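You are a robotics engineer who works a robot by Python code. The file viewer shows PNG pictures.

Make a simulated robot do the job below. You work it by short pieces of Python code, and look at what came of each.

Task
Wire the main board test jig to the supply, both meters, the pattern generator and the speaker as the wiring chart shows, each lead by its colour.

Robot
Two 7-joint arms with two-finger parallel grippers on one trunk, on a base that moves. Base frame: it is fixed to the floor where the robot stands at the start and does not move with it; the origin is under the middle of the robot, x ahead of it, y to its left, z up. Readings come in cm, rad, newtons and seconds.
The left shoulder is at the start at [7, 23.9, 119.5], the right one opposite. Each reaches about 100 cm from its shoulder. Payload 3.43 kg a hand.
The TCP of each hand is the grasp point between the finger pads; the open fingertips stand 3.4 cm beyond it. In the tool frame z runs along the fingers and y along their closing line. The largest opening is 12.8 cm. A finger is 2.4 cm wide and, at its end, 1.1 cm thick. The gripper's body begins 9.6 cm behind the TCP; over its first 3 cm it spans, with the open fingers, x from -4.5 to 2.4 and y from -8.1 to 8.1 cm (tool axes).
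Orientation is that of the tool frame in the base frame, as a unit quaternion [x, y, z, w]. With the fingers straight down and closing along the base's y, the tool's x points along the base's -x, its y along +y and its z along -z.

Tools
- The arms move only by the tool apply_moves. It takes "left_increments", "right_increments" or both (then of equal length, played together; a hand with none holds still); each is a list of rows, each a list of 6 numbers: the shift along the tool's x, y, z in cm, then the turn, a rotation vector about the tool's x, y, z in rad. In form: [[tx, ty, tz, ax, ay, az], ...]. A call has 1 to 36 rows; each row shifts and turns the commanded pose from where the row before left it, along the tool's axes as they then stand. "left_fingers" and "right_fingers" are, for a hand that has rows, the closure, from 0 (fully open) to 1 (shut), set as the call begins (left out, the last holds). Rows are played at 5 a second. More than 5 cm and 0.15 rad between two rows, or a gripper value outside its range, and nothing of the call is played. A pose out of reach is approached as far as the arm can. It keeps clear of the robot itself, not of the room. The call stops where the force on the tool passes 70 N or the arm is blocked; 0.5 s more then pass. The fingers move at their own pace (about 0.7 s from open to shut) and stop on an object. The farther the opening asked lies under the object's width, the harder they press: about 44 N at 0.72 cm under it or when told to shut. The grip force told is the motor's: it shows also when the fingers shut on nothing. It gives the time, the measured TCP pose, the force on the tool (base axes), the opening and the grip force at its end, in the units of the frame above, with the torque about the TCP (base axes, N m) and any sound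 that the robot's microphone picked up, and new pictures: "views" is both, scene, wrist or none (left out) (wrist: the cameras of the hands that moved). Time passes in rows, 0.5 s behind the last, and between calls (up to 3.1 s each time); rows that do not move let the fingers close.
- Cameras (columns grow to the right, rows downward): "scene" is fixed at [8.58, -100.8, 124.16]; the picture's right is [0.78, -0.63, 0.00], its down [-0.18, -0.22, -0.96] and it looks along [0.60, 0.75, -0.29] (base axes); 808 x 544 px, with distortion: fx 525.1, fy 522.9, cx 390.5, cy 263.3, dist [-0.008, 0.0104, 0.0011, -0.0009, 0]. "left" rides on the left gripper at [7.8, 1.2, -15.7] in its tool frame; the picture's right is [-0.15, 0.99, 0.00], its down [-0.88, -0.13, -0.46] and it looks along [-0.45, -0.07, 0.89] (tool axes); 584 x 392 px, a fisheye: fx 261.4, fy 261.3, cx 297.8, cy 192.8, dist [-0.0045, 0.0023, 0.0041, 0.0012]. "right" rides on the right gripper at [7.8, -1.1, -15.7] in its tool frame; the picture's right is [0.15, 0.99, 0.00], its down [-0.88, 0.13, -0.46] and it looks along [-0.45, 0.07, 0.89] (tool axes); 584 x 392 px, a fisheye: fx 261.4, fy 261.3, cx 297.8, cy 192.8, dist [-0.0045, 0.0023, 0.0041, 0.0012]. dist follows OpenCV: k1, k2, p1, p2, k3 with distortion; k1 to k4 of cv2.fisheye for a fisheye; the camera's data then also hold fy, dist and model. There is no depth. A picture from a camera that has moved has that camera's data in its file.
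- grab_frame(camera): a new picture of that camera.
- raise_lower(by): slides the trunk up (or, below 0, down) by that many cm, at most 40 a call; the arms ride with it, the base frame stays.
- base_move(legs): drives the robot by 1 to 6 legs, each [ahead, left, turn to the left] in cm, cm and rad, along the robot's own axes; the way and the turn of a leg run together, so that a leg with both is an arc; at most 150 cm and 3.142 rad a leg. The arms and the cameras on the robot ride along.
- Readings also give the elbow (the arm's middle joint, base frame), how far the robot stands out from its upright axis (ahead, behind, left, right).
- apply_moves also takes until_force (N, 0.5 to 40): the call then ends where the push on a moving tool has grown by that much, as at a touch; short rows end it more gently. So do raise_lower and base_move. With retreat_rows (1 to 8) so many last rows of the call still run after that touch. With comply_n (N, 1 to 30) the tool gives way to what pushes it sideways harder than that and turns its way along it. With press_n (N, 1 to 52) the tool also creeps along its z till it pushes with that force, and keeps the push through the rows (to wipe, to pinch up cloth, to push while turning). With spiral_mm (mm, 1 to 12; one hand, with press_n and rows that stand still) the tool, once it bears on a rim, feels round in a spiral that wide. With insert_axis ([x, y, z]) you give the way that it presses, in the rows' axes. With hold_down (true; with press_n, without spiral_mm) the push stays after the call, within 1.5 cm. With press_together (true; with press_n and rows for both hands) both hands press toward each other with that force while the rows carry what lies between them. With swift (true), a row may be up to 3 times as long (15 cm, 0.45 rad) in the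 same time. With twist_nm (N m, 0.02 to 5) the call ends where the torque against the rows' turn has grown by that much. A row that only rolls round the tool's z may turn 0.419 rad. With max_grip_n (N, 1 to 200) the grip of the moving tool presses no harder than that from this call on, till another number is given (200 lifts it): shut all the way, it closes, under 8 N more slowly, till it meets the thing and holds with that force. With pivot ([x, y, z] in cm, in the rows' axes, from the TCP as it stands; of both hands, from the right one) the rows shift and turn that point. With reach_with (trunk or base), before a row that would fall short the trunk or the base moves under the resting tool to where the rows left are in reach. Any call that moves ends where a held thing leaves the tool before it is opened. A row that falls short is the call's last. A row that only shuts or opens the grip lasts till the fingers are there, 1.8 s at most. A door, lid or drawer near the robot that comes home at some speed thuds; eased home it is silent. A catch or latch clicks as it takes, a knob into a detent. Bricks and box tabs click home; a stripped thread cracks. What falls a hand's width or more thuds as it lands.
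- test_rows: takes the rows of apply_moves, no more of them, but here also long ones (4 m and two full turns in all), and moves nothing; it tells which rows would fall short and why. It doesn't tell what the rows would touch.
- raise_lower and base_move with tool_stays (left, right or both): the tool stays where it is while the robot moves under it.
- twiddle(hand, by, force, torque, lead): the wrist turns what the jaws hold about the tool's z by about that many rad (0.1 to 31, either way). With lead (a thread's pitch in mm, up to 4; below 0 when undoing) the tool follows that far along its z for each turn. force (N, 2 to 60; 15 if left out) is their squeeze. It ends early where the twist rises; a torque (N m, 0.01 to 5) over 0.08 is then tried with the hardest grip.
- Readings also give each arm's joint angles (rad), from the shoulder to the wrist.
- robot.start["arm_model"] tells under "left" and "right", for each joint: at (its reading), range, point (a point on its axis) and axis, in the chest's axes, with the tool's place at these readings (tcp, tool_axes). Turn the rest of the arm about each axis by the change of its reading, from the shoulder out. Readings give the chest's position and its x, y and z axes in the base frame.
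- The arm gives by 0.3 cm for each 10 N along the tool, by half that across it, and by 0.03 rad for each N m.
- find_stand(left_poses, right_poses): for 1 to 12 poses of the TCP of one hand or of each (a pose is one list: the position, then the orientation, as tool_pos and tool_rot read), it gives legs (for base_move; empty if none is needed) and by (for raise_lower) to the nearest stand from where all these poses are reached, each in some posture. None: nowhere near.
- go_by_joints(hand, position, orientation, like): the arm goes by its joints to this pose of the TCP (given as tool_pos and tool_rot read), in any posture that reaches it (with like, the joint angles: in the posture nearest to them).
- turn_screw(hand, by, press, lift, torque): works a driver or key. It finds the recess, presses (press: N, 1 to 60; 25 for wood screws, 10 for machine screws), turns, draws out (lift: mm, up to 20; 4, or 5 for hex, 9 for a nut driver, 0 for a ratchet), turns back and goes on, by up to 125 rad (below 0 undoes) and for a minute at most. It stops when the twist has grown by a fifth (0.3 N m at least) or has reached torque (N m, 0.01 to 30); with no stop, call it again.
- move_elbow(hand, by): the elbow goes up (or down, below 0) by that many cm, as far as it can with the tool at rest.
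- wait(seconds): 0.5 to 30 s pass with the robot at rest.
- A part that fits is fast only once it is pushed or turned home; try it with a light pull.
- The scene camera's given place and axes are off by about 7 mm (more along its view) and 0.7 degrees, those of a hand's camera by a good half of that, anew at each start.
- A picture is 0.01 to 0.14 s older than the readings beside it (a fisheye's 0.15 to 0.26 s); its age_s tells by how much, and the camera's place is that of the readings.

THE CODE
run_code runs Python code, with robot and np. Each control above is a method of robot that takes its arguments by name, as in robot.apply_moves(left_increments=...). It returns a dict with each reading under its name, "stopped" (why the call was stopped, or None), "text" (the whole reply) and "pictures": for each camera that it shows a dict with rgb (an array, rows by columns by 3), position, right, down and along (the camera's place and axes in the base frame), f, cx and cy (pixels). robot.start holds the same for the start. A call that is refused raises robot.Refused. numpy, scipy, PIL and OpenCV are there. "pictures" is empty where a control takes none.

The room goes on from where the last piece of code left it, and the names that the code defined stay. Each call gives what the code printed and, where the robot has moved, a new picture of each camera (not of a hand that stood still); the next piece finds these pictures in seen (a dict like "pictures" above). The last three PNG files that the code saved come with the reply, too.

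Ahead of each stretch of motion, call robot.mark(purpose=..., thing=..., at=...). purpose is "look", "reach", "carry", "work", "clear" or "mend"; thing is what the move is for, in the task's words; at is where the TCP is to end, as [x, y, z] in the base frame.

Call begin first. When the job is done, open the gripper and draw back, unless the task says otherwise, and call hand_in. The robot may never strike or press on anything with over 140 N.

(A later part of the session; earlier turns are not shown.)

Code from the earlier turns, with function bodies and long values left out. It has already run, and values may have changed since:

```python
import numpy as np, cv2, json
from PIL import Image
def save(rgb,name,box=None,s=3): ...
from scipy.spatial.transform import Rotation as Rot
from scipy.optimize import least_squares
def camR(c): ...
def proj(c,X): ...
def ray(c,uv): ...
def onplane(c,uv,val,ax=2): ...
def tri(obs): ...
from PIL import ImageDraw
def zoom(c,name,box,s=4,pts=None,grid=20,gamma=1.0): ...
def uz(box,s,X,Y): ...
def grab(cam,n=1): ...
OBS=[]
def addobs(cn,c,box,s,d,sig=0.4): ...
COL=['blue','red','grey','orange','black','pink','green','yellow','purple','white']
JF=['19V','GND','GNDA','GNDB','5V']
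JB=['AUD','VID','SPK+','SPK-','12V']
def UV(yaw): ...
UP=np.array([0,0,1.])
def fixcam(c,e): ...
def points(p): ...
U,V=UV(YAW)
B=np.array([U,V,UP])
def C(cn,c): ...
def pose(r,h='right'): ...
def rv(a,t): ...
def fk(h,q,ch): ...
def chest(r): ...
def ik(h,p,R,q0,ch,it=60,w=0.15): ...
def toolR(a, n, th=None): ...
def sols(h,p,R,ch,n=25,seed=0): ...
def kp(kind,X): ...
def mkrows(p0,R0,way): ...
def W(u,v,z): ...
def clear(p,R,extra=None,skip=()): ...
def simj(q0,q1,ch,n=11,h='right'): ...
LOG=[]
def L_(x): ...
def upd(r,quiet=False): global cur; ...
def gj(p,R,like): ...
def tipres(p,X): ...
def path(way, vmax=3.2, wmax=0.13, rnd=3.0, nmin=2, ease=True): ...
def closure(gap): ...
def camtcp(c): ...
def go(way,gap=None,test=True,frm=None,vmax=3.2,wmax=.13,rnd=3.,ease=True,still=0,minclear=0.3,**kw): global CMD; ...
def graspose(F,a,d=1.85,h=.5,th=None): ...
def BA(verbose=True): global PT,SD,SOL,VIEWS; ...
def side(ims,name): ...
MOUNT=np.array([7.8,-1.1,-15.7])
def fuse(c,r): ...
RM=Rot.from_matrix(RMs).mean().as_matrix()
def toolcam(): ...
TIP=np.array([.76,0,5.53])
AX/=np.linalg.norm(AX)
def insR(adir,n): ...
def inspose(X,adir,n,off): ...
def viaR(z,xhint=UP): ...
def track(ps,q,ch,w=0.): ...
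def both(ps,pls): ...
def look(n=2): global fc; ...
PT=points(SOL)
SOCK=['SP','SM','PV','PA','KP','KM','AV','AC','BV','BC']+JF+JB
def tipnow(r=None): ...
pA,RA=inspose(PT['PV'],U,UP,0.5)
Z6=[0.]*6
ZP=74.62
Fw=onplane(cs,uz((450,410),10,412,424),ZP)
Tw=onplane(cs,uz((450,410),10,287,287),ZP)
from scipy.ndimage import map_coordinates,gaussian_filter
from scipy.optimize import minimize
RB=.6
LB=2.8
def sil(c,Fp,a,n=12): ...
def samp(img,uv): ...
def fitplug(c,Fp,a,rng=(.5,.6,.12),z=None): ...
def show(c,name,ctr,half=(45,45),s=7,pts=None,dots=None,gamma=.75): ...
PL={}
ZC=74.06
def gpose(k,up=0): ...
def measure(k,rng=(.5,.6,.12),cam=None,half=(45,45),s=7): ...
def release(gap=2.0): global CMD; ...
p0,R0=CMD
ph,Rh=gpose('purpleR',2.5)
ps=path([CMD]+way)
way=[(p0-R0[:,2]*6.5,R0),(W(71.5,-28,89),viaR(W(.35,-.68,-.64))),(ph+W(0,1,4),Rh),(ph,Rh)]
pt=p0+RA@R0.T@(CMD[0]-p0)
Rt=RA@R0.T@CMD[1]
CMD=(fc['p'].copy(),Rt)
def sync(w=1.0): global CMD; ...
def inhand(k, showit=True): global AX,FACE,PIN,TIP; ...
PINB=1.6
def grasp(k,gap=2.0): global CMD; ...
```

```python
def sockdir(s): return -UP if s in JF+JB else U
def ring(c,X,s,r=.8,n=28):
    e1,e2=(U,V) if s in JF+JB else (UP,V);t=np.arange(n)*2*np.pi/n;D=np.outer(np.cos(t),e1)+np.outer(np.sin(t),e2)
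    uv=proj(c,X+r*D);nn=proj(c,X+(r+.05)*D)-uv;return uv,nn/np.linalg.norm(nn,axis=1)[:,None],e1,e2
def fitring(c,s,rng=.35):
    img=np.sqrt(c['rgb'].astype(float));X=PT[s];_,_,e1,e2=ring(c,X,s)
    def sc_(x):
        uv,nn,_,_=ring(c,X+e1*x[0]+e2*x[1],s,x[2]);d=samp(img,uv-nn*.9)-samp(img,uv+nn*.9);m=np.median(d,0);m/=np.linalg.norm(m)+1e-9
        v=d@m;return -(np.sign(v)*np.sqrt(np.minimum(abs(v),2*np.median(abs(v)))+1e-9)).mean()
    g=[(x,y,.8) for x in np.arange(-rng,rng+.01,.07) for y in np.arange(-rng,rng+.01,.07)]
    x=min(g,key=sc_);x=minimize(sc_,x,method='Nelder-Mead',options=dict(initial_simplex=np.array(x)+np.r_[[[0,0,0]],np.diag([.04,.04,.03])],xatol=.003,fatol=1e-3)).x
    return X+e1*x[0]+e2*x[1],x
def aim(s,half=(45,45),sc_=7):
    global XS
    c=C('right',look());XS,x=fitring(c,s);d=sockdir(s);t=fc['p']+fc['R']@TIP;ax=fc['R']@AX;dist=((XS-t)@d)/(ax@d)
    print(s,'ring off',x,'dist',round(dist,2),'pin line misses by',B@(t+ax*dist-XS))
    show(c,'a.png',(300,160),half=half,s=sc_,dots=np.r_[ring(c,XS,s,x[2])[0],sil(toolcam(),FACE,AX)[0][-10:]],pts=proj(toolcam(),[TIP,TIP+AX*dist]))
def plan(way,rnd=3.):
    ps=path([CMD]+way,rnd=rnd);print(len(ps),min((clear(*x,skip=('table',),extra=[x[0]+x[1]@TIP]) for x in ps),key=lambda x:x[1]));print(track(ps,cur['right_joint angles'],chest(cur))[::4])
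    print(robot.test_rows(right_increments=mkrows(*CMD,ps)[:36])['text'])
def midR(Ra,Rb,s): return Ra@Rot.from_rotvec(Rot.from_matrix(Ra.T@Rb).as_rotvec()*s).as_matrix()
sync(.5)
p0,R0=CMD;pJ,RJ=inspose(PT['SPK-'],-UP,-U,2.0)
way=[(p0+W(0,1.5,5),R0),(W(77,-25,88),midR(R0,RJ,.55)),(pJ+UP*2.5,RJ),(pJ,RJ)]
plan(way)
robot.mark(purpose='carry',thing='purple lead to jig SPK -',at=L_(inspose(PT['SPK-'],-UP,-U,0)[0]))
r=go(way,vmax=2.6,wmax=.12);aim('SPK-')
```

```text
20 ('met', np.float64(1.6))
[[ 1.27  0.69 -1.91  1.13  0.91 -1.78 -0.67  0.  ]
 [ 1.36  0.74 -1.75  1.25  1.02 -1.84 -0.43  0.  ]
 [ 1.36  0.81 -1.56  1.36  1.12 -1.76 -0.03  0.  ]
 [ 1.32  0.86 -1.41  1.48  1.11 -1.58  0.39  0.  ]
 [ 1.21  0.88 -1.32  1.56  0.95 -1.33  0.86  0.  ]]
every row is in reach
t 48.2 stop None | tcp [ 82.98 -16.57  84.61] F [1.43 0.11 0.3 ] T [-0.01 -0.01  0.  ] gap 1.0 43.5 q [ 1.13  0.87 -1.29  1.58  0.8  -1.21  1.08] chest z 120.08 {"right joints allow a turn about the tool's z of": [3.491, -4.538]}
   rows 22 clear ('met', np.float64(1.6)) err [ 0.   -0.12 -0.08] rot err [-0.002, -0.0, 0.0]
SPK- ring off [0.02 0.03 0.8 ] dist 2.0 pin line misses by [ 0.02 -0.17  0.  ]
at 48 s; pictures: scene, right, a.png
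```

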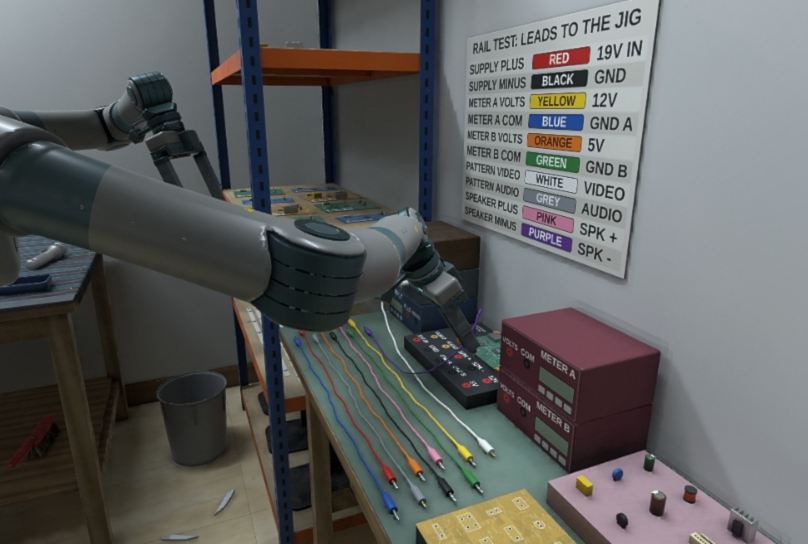

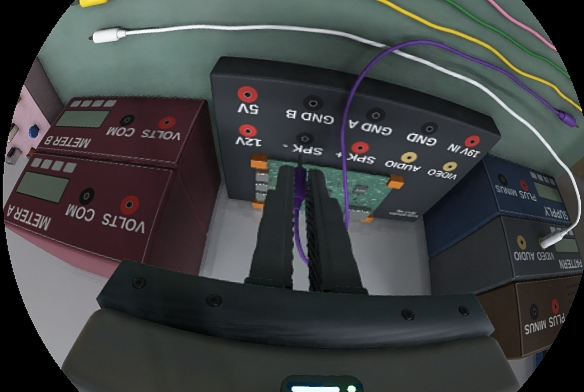

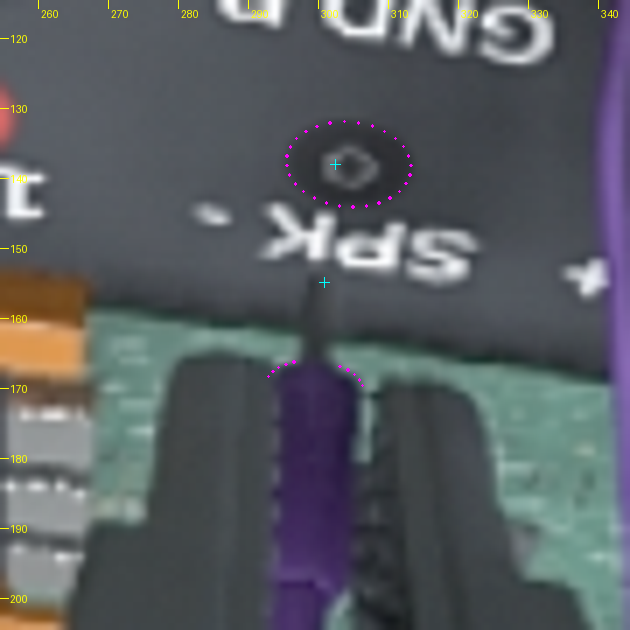

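```python
def depth(s): 
    return (fc['p']+fc['R']@TIP-PT[s])@sockdir(s)
def push(s,force=16,extra=1.5):
    global CMD
    d=sockdir(s);t=fc['p']+fc['R']@TIP;ax=fc['R']@AX;dist=((XS-t)@d)/(ax@d);miss=t+ax*dist-XS
    R=CMD[1];ax_=R@AX
    rows=[L_(np.r_[R.T@(-miss/2)+AX*(dist-.5)/2,0,0,0])]*2;n=int(np.ceil((.5+PIN+extra)/.3));rows+=[L_(np.r_[AX*.3,0,0,0])]*n
    r=upd(robot.apply_moves(right_increments=rows,until_force=force),quiet=True);look()
    print('push:',(r['stopped'] or '')[:22],'heard',r.get('heard'),'depth %.2f of %.2f'%(depth(s),PIN),'tip off',B@(fc['p']+fc['R']@TIP-XS),'F',B@np.array(r['right_force']),'gap',r['right_finger_gap'])
    CMD=(fc['p'].copy(),R)
    show(C('right',fc),'a.png',(300,170),half=(35,35),s=7,dots=np.r_[ring(C('right',fc),PT[s],s)[0],sil(toolcam(),FACE,AX)[0][-10:]])
    return r
robot.mark(purpose='work',thing='purple plug into jig SPK -',at=L_(inspose(PT['SPK-'],-UP,-U,-PIN)[0]))
r=push('SPK-')
```

```text
push: stopped in row 14 (rig heard snap depth 1.43 of 1.60 tip off [-0.    0.08 -1.43] F [-2.61  0.38  3.5 ] gap 1.0
at 52 s; pictures: scene, right, a.png
```

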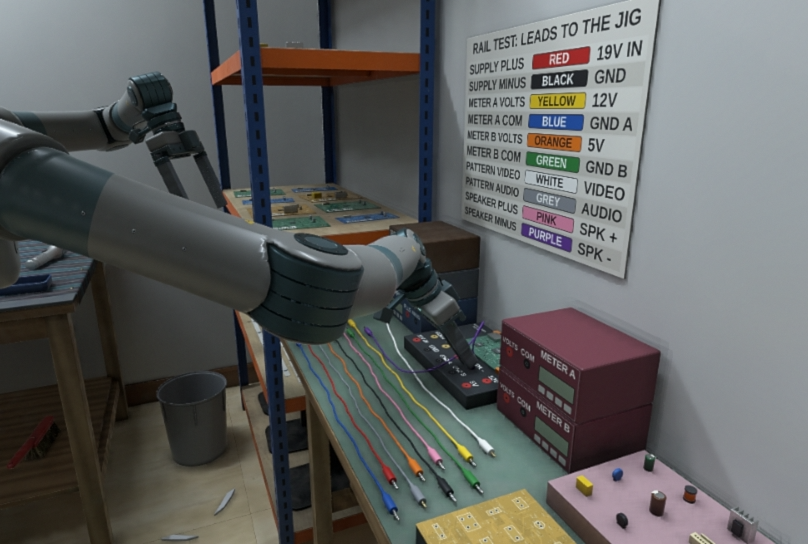

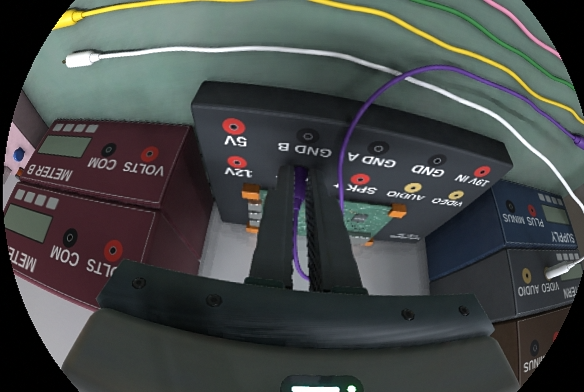

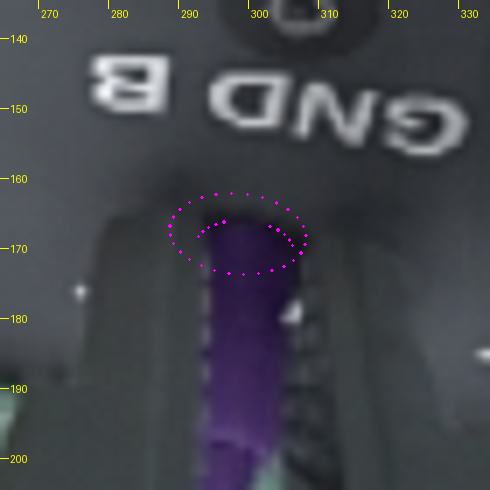

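```python
USED={'PV':'white'}
def ringscore(c,X,s):
    img=np.sqrt(c['rgb'].astype(float));uv,nn,_,_=ring(c,X,s);d=samp(img,uv-nn*.9)-samp(img,uv+nn*.9);m=np.median(d,0);k=np.linalg.norm(m);v=d@m/(k+1e-9)
    return k,(v>.4*k).mean()
def pnp(f,skip=(),add=False,verbose=False):
    c=C('right',f);ks=[];uvs=[]
    for s in SOCK:
        if s in USED or s in skip: continue
        uv=proj(c,PT[s])[0];v=PT[s]-c['position'];cosv=(v@sockdir(s))/np.linalg.norm(v)
        if not(15<uv[0]<565 and 12<uv[1]<262) or cosv<.25 or (245<uv[0]<355 and uv[1]>155) or np.hypot(uv[0]-298,uv[1]-193)>275: continue
        X,x=fitring(c,s,.28);k,fr=ringscore(c,X,s)
        if fr>.85 and k>.5 and abs(x[2]-.8)<.07: ks.append(s);uvs.append(proj(c,X)[0])
    if len(ks)<3: print('pnp: only',ks);return f
    X=np.array([PT[k] for k in ks]);uvs=np.array(uvs)
    def mk(e):
        Rr=Rot.from_rotvec(e[3:]).as_matrix();g=dict(f);g['p']=f['p']+e[:3];g['R']=Rr@f['R'];g['position']=g['p']+g['R']@MOUNT;g['right'],g['down'],g['along']=RM@g['R'].T;return g
    s_=least_squares(lambda e:np.r_[((proj(C('right',mk(e)),X)-uvs)/.3).ravel(),e[:3]/.07,e[3:]/.002],np.zeros(6),loss='soft_l1',f_scale=1.5,x_scale=[.1]*3+[.002]*3)
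    if verbose: print('pnp',ks,B@s_.x[:3],'rms px %.2f'%(s_.fun[:-6].std()*.3))
    if add:
        for k,uv in zip(ks,uvs): OBS.append(('right',{a:b for a,b in f.items() if a!='rgb'},k,uv,.3))
    return mk(s_.x)
g=pnp(fc,skip=['SPK-'],add=True,verbose=True)
print('face off',B@(g['p']+g['R']@FACE-PT['SPK-']))
BA(False);g=pnp(fc,skip=['SPK-'],verbose=True);print('face off',B@(g['p']+g['R']@FACE-PT['SPK-']));print(B@PT['SPK-'],SOL['right'])
zoom(fc,'a.png',(275,150,325,205),10,gamma=.45,grid=10)
```

```text
pnp ['SP', 'SM', 'AV', 'AC', 'BV', 'BC', '19V', 'GND', 'GNDA', 'GNDB', '5V', 'VID', 'AUD', 'SPK+', '12V'] [-0.1  -0.07 -0.15] rms px 0.24
face off [-0.09  0.01  0.03]
pnp ['SP', 'SM', 'AV', 'AC', 'BV', 'BC', '19V', 'GND', 'GNDA', 'GNDB', '5V', 'VID', 'AUD', 'SPK+', '12V'] [-0.02 -0.02 -0.05] rms px 0.12
face off [-0.05  0.03  0.07]
[ 85.24 -16.41  77.02] [-0.31 -0.76  0.29 -0.    0.01 -0.01]
at 52 s; pictures: a.png
```

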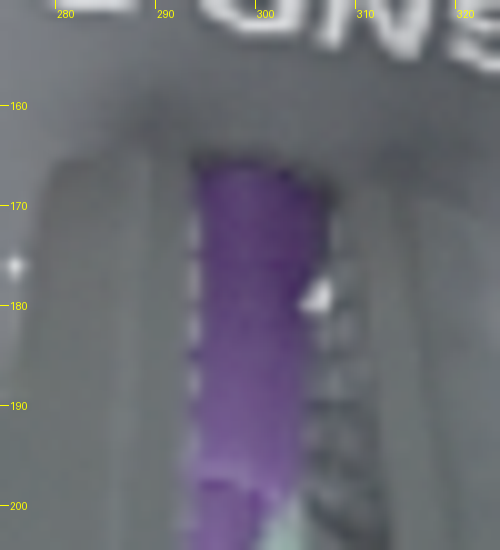

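```python
def seat(s,verbose=False):
    g=pnp(fc,skip=[s],verbose=verbose);o=g['p']+g['R']@FACE-PT[s];print(s,'face gap %.2f'%(-o@sockdir(s)),B@o);return -o@sockdir(s)
def tug(s):
    d=sockdir(s);f0=-np.array(cur['right_force'])@d
    robot.mark(purpose='work',thing='light pull on the plug in '+NAME[s],at=L_(CMD[0]))
    r=upd(robot.apply_moves(right_increments=[L_(np.r_[-AX*.06,0,0,0])]*10,until_force=float(np.clip(f0+2.5,2.5,8))),quiet=True);look(1)
    print('pull: from %.1f'%f0,(r['stopped'] or 'no stop')[:20],'now %.1f'%(-np.array(r['right_force'])@d),'heard',r.get('heard'));return seat(s)
NAME={'SP':'SUPPLY PLUS','SM':'SUPPLY MINUS','PV':'PATTERN VIDEO','PA':'PATTERN AUDIO','KP':'SPEAKER PLUS','KM':'SPEAKER MINUS','AV':'METER A VOLTS','AC':'METER A COM','BV':'METER B VOLTS','BC':'METER B COM','19V':'jig 19V IN','GND':'jig GND','GNDA':'jig GND A','GNDB':'jig GND B','5V':'jig 5V','VID':'jig VIDEO','AUD':'jig AUDIO','SPK+':'jig SPK +','SPK-':'jig SPK -','12V':'jig 12V'}
tug('SPK-');USED['SPK-']='purple'
measure('whiteR',cam=C('right',pnp(fc)),half=(30,25))
```

```text
pull: from 3.5 stopped in row 9 (ri now -3.8 heard None
SPK- face gap 0.08 [-0.02  0.03  0.08]
whiteR moved by [ 0.15 -0.08  0.03] face [ 76.73 -36.84  74.62] dir [0.009, -1.0, 0.0]
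at 54 s; pictures: scene, a.png
```

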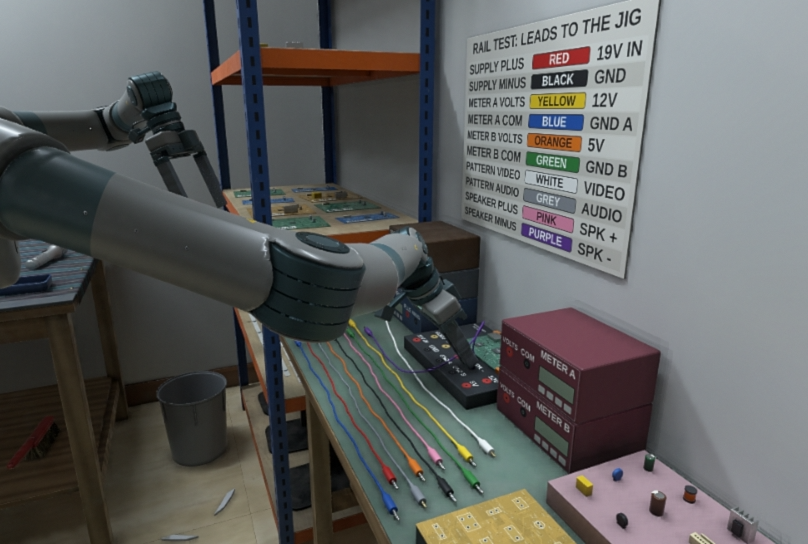

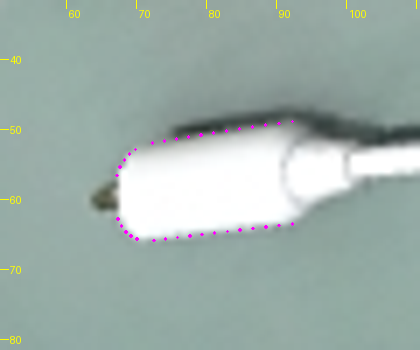

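```python
def release(s,gap=2.0):
    global CMD
    robot.mark(purpose='clear',thing='plug in '+NAME[s],at=L_(CMD[0]-CMD[1][:,2]*7))
    r=upd(robot.apply_moves(right_increments=[Z6],right_fingers=closure(gap)),quiet=True);look(1);CMD=(fc['p'].copy(),CMD[1])
    print('released: gap',r['right_finger_gap'],'F',B@np.array(r['right_force']),r.get('heard'))
def thing(k): return k[:-1]+' lead, '+('left' if k[-1]=='L' else 'right')+' plug'
release('SPK-')
p0,R0=CMD;ph,Rh=gpose('whiteR',2.5)
way=[(p0-R0[:,2]*7+UP*1.5,R0),(W(75.5,-25,89),midR(R0,Rh,.55)),(ph+W(-.7,1,4),Rh),(ph,Rh)]
robot.mark(purpose='reach',thing=thing('whiteR'),at=L_(gpose('whiteR')[0]))
r=go(way,gap=2.0,minclear=0.2,rnd=2.5)
measure('whiteR')
```

```text
released: gap 2.05 F [ 0.03 -0.1  -0.5 ] None
t 59.8 stop None | tcp [ 76.72 -32.84  79.4 ] F [ 0.32 -0.01 -0.4 ] T [-0.02  0.03 -0.01] gap 2.05 0.0 q [ 1.32  0.59 -1.95  1.09  0.97 -1.81 -0.65] chest z 119.87 {"right joints allow a turn about the tool's z of": [3.84, -2.443]}
   rows 22 clear ('met', np.float64(1.6)) err [ 0.03 -0.1   0.02] rot err [0.003, 0.0, -0.001]
whiteR moved by [-0.07 -0.05  0.  ] face [ 76.66 -36.79  74.62] dir [0.012, -1.0, 0.0]
at 60 s; pictures: scene, right, a.png
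```

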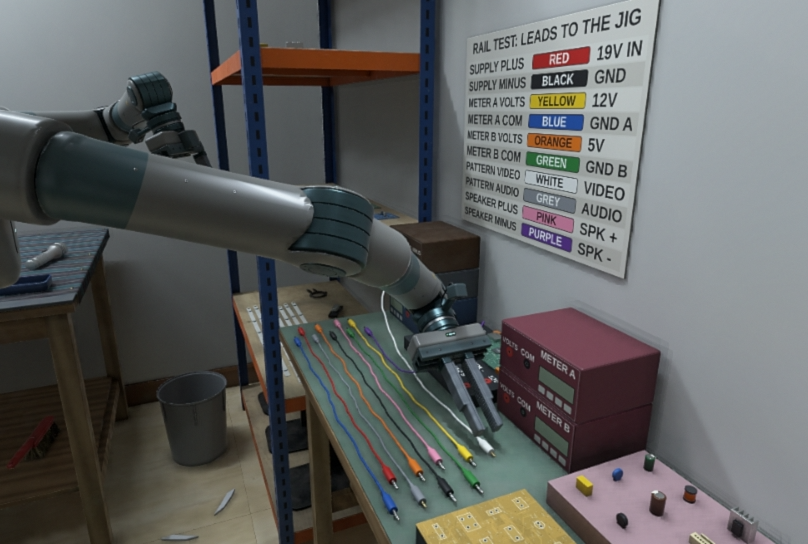

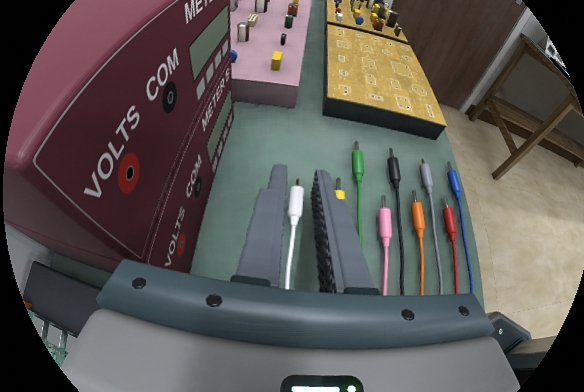

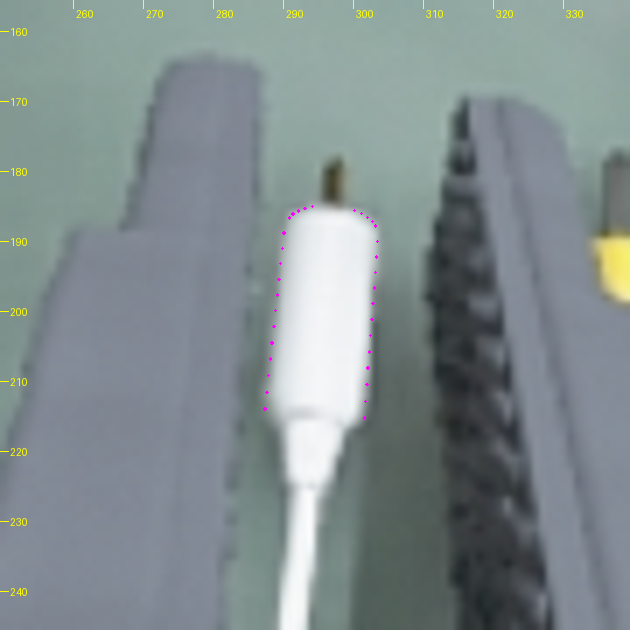

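```python
def grasp(k,gap=2.0,side=0.):
    global CMD
    sync(.7);pg,Rg=gpose(k);pg=pg+U*side
    r=go([(pg+UP*.7,Rg)]if False else [(pg+UP*1.,Rg),(pg-UP*.25,Rg)],gap=gap,vmax=.35,rnd=.4,ease=False,until_force=2.,test=False,minclear=0)
    dz=pose(r)[0][2]-pg[2];CMD=(pg+UP*(dz if dz>.15 else -.08),Rg)
    if dz>.2: print('TOUCHED EARLY, above plan by',dz);look();show(fc,'a.png',(300,190),half=(60,50),s=6);return False
    r=upd(robot.apply_moves(right_increments=[Z6],right_fingers=1.),quiet=True);print('gap',r['right_finger_gap'],'F',B@np.array(r['right_force']))
    look();g=dict(fc)
    # fingertip corner is on the bench: tie the height to that
    e=UP*(74.02-(g['p']+g['R']@np.array([-1.2,0,3.4]))[2]);print('corner reading off by %.2f'%-e[2])
    f0=dict(fc);fc['p']=fc['p']+e;fc['position']=fc['position']+e;inhand(k);fc.update(f0);sync(.5);return True
grasp('whiteR')
```

```text
t 62.3 stop stopped in row 8 (right hand): the force on the tool changed by as much as was asked; the commanded pose now lies on the row's line, as far along as the tool got | tcp [ 76.47 -32.54  76.84] F [-0.16 -0.15  1.2 ] T [0.01 0.03 0.02] gap 2.0 0.0 q [ 1.29  0.56 -1.97  1.04  0.97 -1.76 -0.64] chest z 120.09 {"right joints allow a turn about the tool's z of": [4.538, -2.443], 'stopped in row 8 (right hand)': "the force on the tool changed by as much as was asked; the commanded pose now lies on the row's line, as far along as the tool got"}
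   rows 8 clear ('met', np.float64(1.6)) err [-0.14  0.15  0.21] rot err [0.001, -0.0, 0.002]
gap 1.01 F [-0.52 -1.41  0.3 ]
corner reading off by -0.02
in hand: shift -0.16 face [0.31 0.   4.68] ax [0.53 0.   0.85] corner z 74.02
at 63 s; pictures: scene, right, a.png
```

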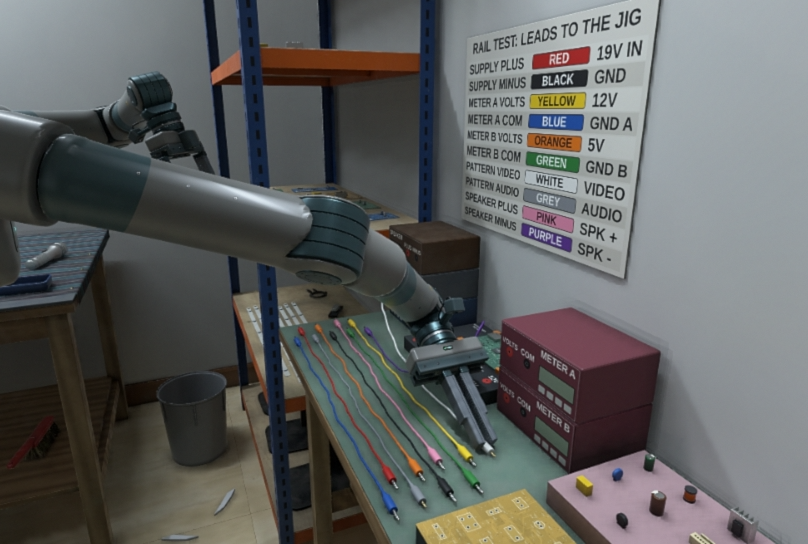

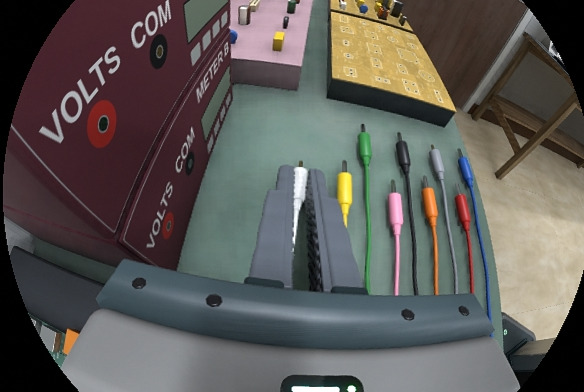

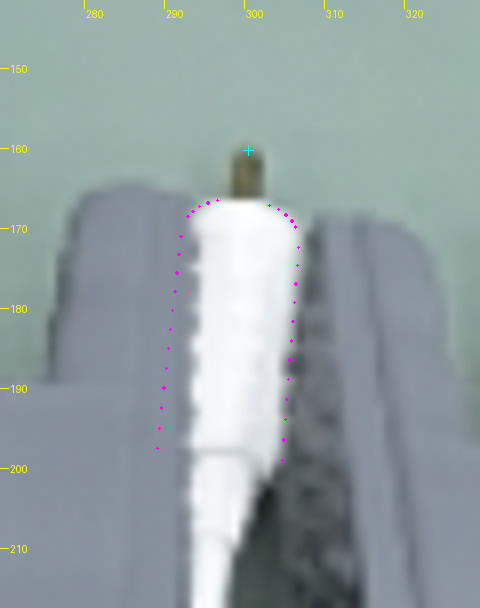

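```python
def carryJ(k,s,via=None,n=None,doit=True):
    p0,R0=CMD;n=-U if n is None else n;pJ,RJ=inspose(PT[s],-UP,n,2.0);b0=B@p0;bJ=B@pJ;sg=np.sign(bJ[1]-b0[1])
    way=[(p0+W(0,sg*1.5,5),R0)]
    if via is None: via=[(W(min(76,(b0[0]+bJ[0])/2),b0[1]*.3+bJ[1]*.7,88.5),.65)]
    way+=[(p,midR(R0,RJ,t)) for p,t in via]+[(pJ+UP*3,RJ),(pJ,RJ)]
    if not doit: return plan(way)
    robot.mark(purpose='carry',thing=k[:-1]+' lead to '+NAME[s],at=L_(inspose(PT[s],-UP,n,0)[0]))
    r=go(way,vmax=2.8,wmax=.12);aim(s)
def insert(k,s,force=16):
    robot.mark(purpose='work',thing=k[:-1]+' plug into '+NAME[s],at=L_(CMD[0]+sockdir(s)*(2+PIN)))
    r=push(s,force);g=seat(s)
    if r.get('heard') and g<.15:
        g=tug(s);USED[s]=k[:-1];return True
    print('NOT HOME');return False
carryJ('whiteR','VID',via=[(W(74,-18,87.5),.45),(W(76,-3,88.5),.9)])
```

```text
t 67.9 stop None | tcp [82.62 -0.77 84.15] F [-0.63  0.02 -0.1 ] T [ 0.02 -0.02  0.01] gap 1.01 43.8 q [ 1.22  0.57 -1.4   1.47  0.75 -1.31  1.25] chest z 119.73 {"right joints allow a turn about the tool's z of": [2.967, -4.712]}
   rows 23 clear ('met', np.float64(2.0)) err [-0.33  0.   -0.03] rot err [0.002, -0.0, 0.003]
VID ring off [-0.3 -0.1  0.8] dist 1.97 pin line misses by [0.01 0.06 0.  ]
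at 68 s; pictures: scene, right, a.png
```

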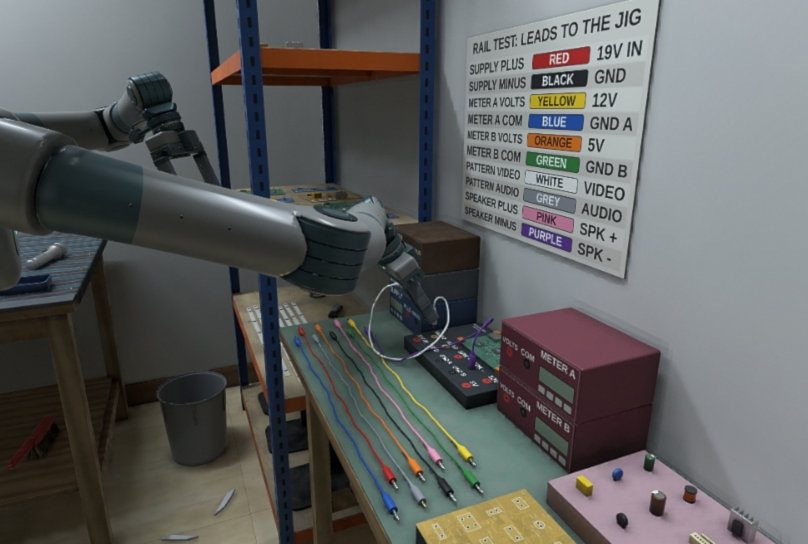

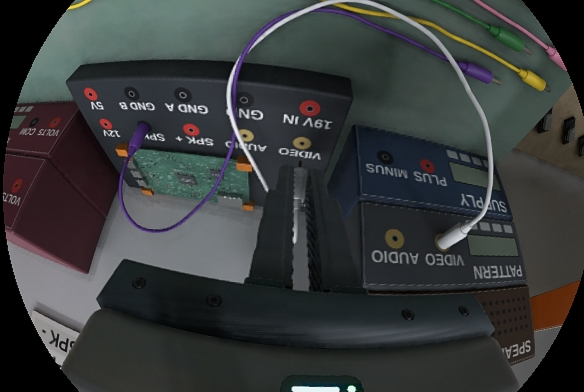

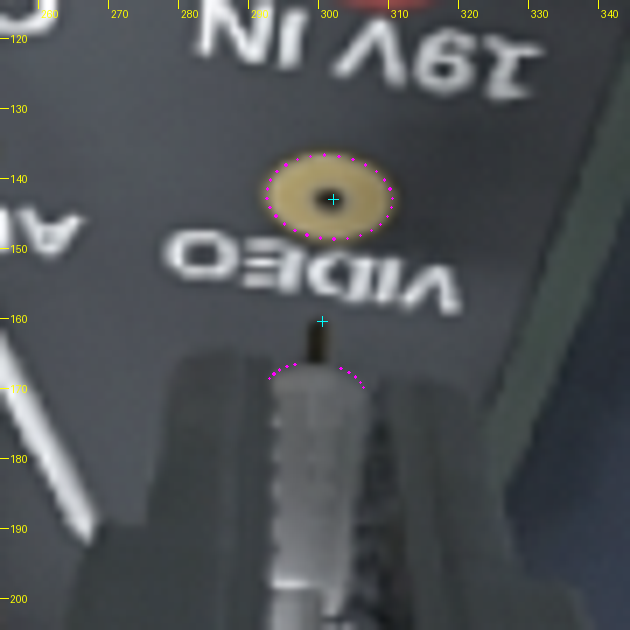

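```python
def aim(s,half=(45,45),sc_=7,new=True):
    global XS,fc
    if new: look()
    fc=pnp(fc,verbose=True)
    c=C('right',fc);XS,x=fitring(c,s,.25);d=sockdir(s);t=fc['p']+fc['R']@TIP;ax=fc['R']@AX;dist=((XS-t)@d)/(ax@d)
    print(s,'ring off',x,'score',np.round(ringscore(c,XS,s),2),'dist',round(dist,2),'pin line misses by',B@(t+ax*dist-XS))
    show(c,'a.png',(300,160),half=half,s=sc_,dots=np.r_[ring(c,XS,s,x[2])[0],sil(toolcam(),FACE,AX)[0][-10:]],pts=proj(toolcam(),[TIP,TIP+AX*dist]))
aim('VID',new=False)
m=fc['p']+fc['R']@TIP-XS
if np.linalg.norm(m[:2])<.3: insert('whiteR','VID')
```

```text
pnp ['SP', 'SM', 'PA', 'BV', 'BC', '19V', 'GND', 'GNDA', 'GNDB', '5V', 'VID', 'SPK+', '12V'] [0.05 0.06 0.22] rms px 0.18
VID ring off [-0.01 -0.02  0.81] score [5.84 1.  ] dist 2.2 pin line misses by [-0.24  0.04  0.  ]
push: stopped in row 8 (righ heard None depth -0.07 of 1.03 tip off [ 0.25 -0.09  0.07] F [-1.61  0.15  3.2 ] gap 1.01
VID face gap 1.08 [ 0.19 -0.07  1.08]
NOT HOME
at 70 s; pictures: scene, right, a.png
```

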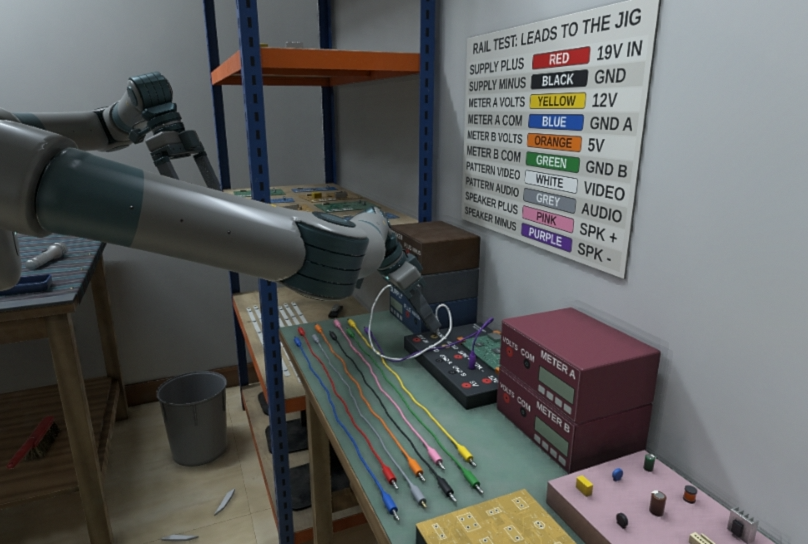

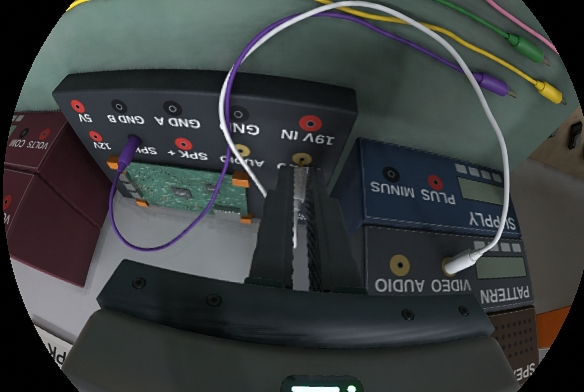

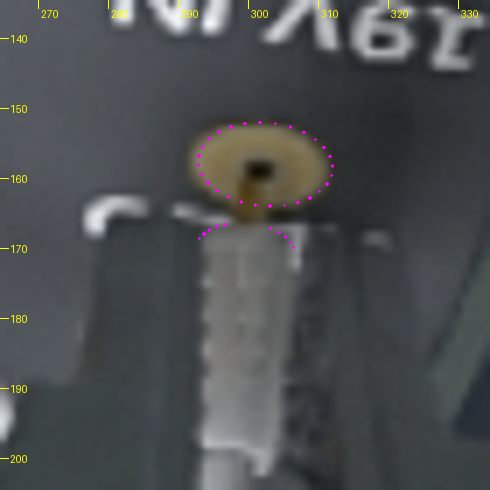

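```python
def push(s,force=16,extra=1.5,gain=1.):
    global CMD
    d=sockdir(s);t=fc['p']+fc['R']@TIP;ax=fc['R']@AX;dist=((XS-t)@d)/(ax@d);miss=(t+ax*dist-XS)*gain
    R=CMD[1]
    if dist<.3: rows=[L_(np.r_[-AX*.25,0,0,0]),L_(np.r_[R.T@(-miss),0,0,0]),L_(np.r_[AX*.1,0,0,0])];left=dist+.15
    else: rows=[L_(np.r_[R.T@(-miss)+AX*(dist-.3)/2,0,0,0]),L_(np.r_[AX*(dist-.3)/2,0,0,0])];left=.3
    n=int(np.ceil((left+PIN+extra)/.3));rows+=[L_(np.r_[AX*.3,0,0,0])]*n
    r=upd(robot.apply_moves(right_increments=rows,until_force=force),quiet=True);look()
    print('push:',(r['stopped'] or '')[:22],'heard',r.get('heard'),'depth %.2f of %.2f'%(depth(s),PIN),'F',B@np.array(r['right_force']),'gap',r['right_finger_gap'])
    CMD=(fc['p'].copy(),R)
    show(C('right',fc),'a.png',(300,170),half=(35,35),s=7,dots=np.r_[ring(C('right',fc),PT[s],s)[0],sil(toolcam(),FACE,AX)[0][-10:]])
    return r
aim('VID',new=False)
insert('whiteR','VID')
```

```text
pnp ['SP', 'SM', 'BV', '19V', 'GND', 'GNDA', 'GNDB', '5V', 'SPK+', '12V'] [-0.04  0.05 -0.02] rms px 0.15
VID ring off [-0.02 -0.02  0.81] score [4.55 0.93] dist 0.05 pin line misses by [ 0.22 -0.05  0.  ]
push: stopped in row 12 (rig heard snap depth 0.98 of 1.03 F [-1.24 -0.05  4.1 ] gap 1.01
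VID face gap -0.01 [-0.05  0.01 -0.01]
pull: from 4.1 stopped in row 9 (ri now -4.0 heard None
VID face gap -0.01 [-0.04  0.   -0.01]
at 75 s; pictures: scene, right, a.png
```

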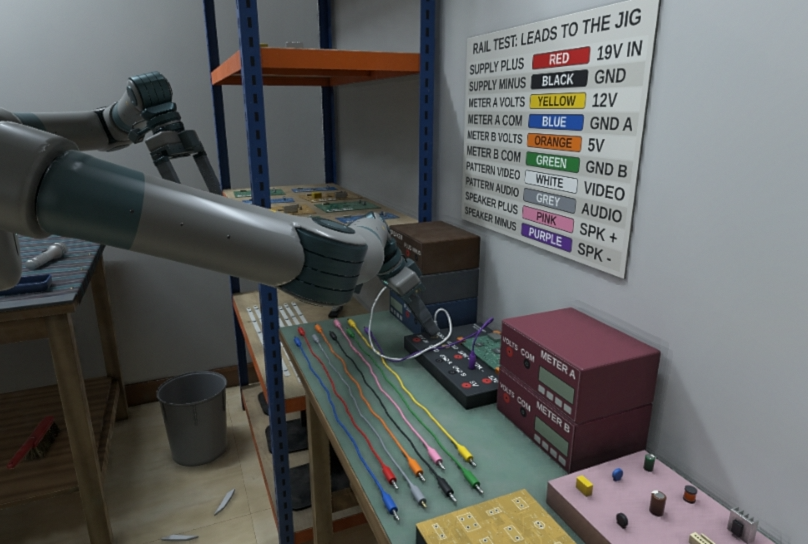

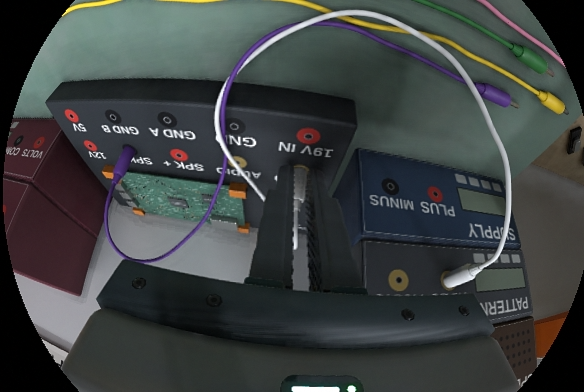

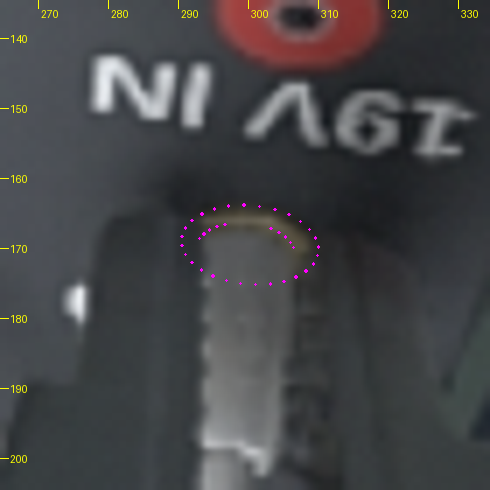

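```python
measure('yellowL',cam=C('right',pnp(fc)),half=(30,25))
release('VID')
p0,R0=CMD;ph,Rh=gpose('yellowL',2.5)
way=[(p0-R0[:,2]*7+UP*2,R0),(W(72,7,91),midR(R0,Rh,.6)),(ph+W(-.5,0,6),Rh),(ph,Rh)]
plan(way)
```

```text
yellowL moved by [ 0.02 -0.04  0.  ] face [72.66 19.73 74.62] dir [-0.006, 1.0, 0.0]
released: gap 2.05 F [-0.31 -0.72  0.1 ] None
22 ('jig', np.float64(0.1))
[[ 1.19  0.56 -1.4   1.43  0.73 -1.28  1.25  0.  ]
 [ 1.25  0.6  -1.29  1.59  0.91 -1.46  1.39  0.  ]
 [ 1.19  0.57 -1.12  1.51  1.17 -1.47  1.64  0.  ]
 [ 1.08  0.56 -0.96  1.48  1.37 -1.4   1.92  0.  ]
 [ 0.93  0.49 -0.83  1.37  1.49 -1.19  2.12  0.  ]
 [ 0.78  0.39 -0.75  1.21  1.57 -1.01  2.1   0.  ]]
every row is in reach
at 77 s; pictures: scene, right, a.png
```

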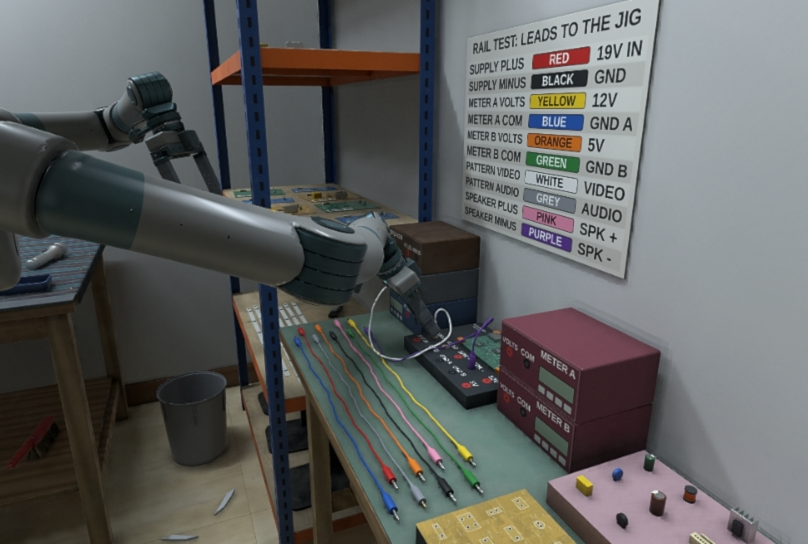

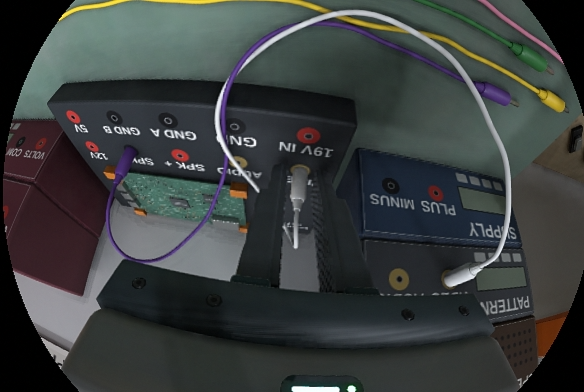

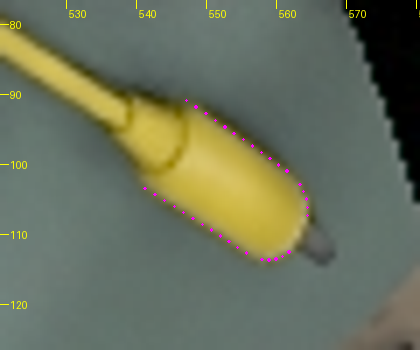

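```python
def upd(r,quiet=False):
    global cur
    cur=r;LOG.append({k:v for k,v in r.items() if k!='pictures'})
    p,R=pose(r)
    if not quiet: print('t',r['time_s'],'stop',(r['stopped'] or '')[:70],'| tcp',B@p,'F',B@np.array(r['right_force']),'gap',r['right_finger_gap'],'q',np.array(r['right_joint angles']),'elbow',B@np.array(r['right_elbow']),'heard',r.get('heard'))
    return r
robot.mark(purpose='reach',thing=thing('yellowL'),at=L_(gpose('yellowL')[0]))
r=go(way,gap=2.0,minclear=0.2,rnd=2.5)
measure('yellowL',half=(45,50),s=6)
```

```text
t 81.8 stop  | tcp [72.64 15.61 79.27] F [-0.42 -0.33  0.1 ] gap 2.05 q [ 0.77  0.39 -0.74  1.2   1.58 -1.    2.08] elbow [ 46.34 -26.13  92.22] heard None
   rows 23 clear ('jig', np.float64(1.7)) err [-0.04 -0.02 -0.11] rot err [0.005, -0.002, 0.004]
yellowL moved by [-0.1  -0.13 -0.  ] face [72.76 19.6  74.62] dir [-0.005, 1.0, 0.0]
at 82 s; pictures: scene, right, a.png
```

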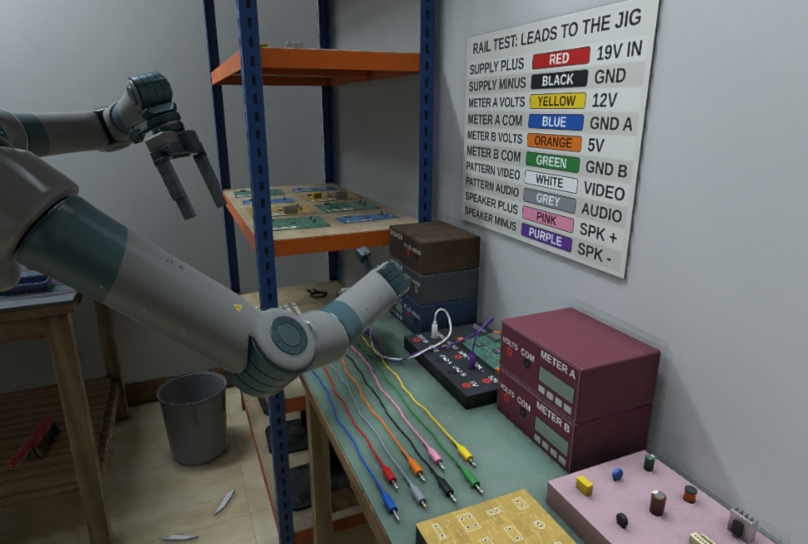

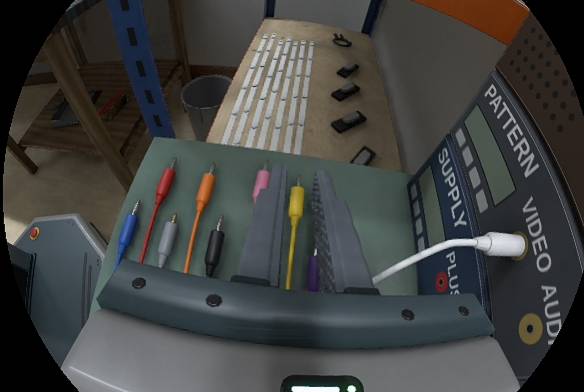

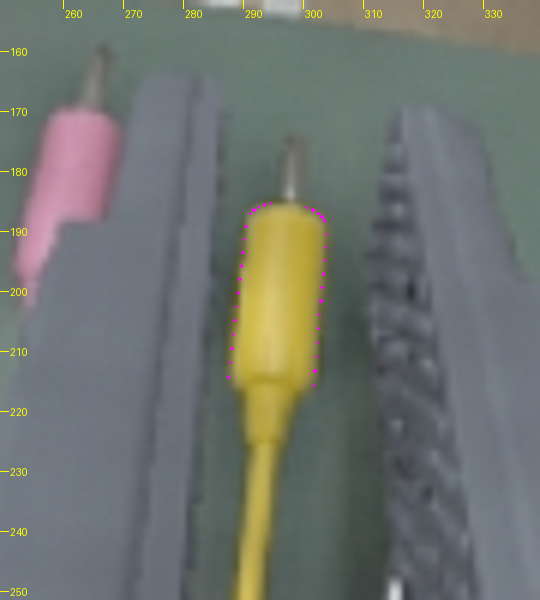

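```python
grasp('yellowL')
```

```text
t 84.2 stop stopped in row 8 (right hand): the force on the tool changed by as muc | tcp [72.72 15.56 76.83] F [0.92 0.06 1.1 ] gap 2.03 q [ 0.76  0.36 -0.73  1.14  1.59 -0.99  2.01] elbow [ 45.53 -25.32  91.47] heard None
   rows 8 clear ('stk', np.float64(5.1)) err [-0.06  0.06  0.2 ] rot err [0.005, -0.002, 0.004]
gap 1.04 F [ 0.93 -0.67  1.6 ]
corner reading off by 0.06
in hand: shift 0.22 face [0.34 0.   4.76] ax [0.52 0.   0.85] corner z 74.02
at 85 s; pictures: scene, right, a.png
```

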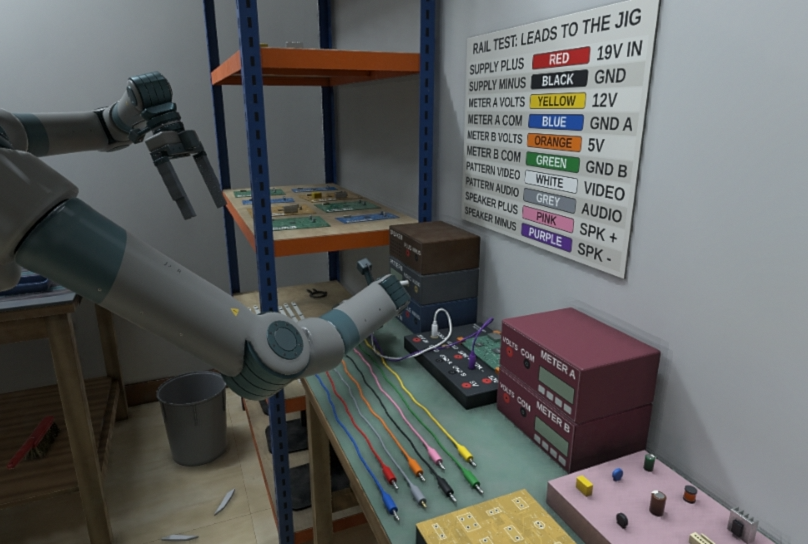

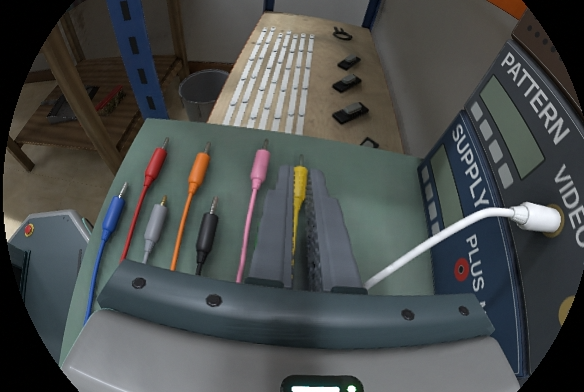

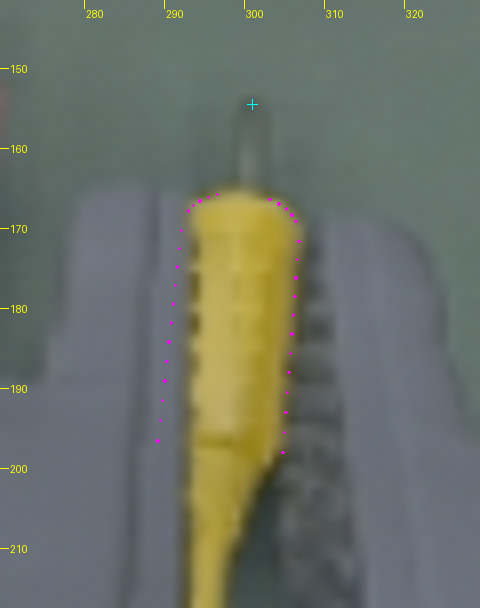

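```python
HOV=1.0
def carryJ(k,s,via,n=None,doit=True,lift=None):
    p0,R0=CMD;n=-U if n is None else n;pJ,RJ=inspose(PT[s],-UP,n,HOV);b0=B@p0;bJ=B@pJ;sg=np.sign(bJ[1]-b0[1])
    way=[(p0+(W(0,sg*1.5,5) if lift is None else lift),R0)]
    way+=[(p,midR(R0,RJ,t)) for p,t in via]+[(pJ+UP*5,RJ),(pJ,RJ)]
    if not doit: return plan(way)
    robot.mark(purpose='carry',thing=k[:-1]+' lead to '+NAME[s],at=L_(inspose(PT[s],-UP,n,0)[0]))
    r=go(way,vmax=2.8,wmax=.12,rnd=2.5);aim(s);print('   fused-cmd',B@(fc['p']-CMD[0]))
carryJ('yellowL','12V',[(W(69.5,2,88),.35),(W(74,-18,89),.9)],lift=W(-1.5,-1,5))
```

```text
t 91.4 stop  | tcp [ 82.96 -21.59  83.81] F [ 0.56 -0.15 -0.6 ] gap 1.04 q [ 1.04  0.94 -1.17  1.59  0.81 -1.19  0.98] elbow [ 46.54 -45.73 106.39] heard None
   rows 25 clear ('met', np.float64(3.0)) err [-0.1   0.03 -0.04] rot err [0.002, -0.001, -0.001]
pnp ['SP', 'SM', 'PA', 'AV', 'AC', 'BV', 'BC', '19V', 'GNDA', 'GNDB', '5V', 'AUD', 'SPK+', '12V'] [ 0.04 -0.02 -0.08] rms px 0.21
12V ring off [-0.01 -0.01  0.81] score [2.93 1.  ] dist 0.93 pin line misses by [0.01 0.05 0.  ]
   fused-cmd [-0.01  0.03 -0.07]
at 91 s; pictures: scene, right, a.png
```

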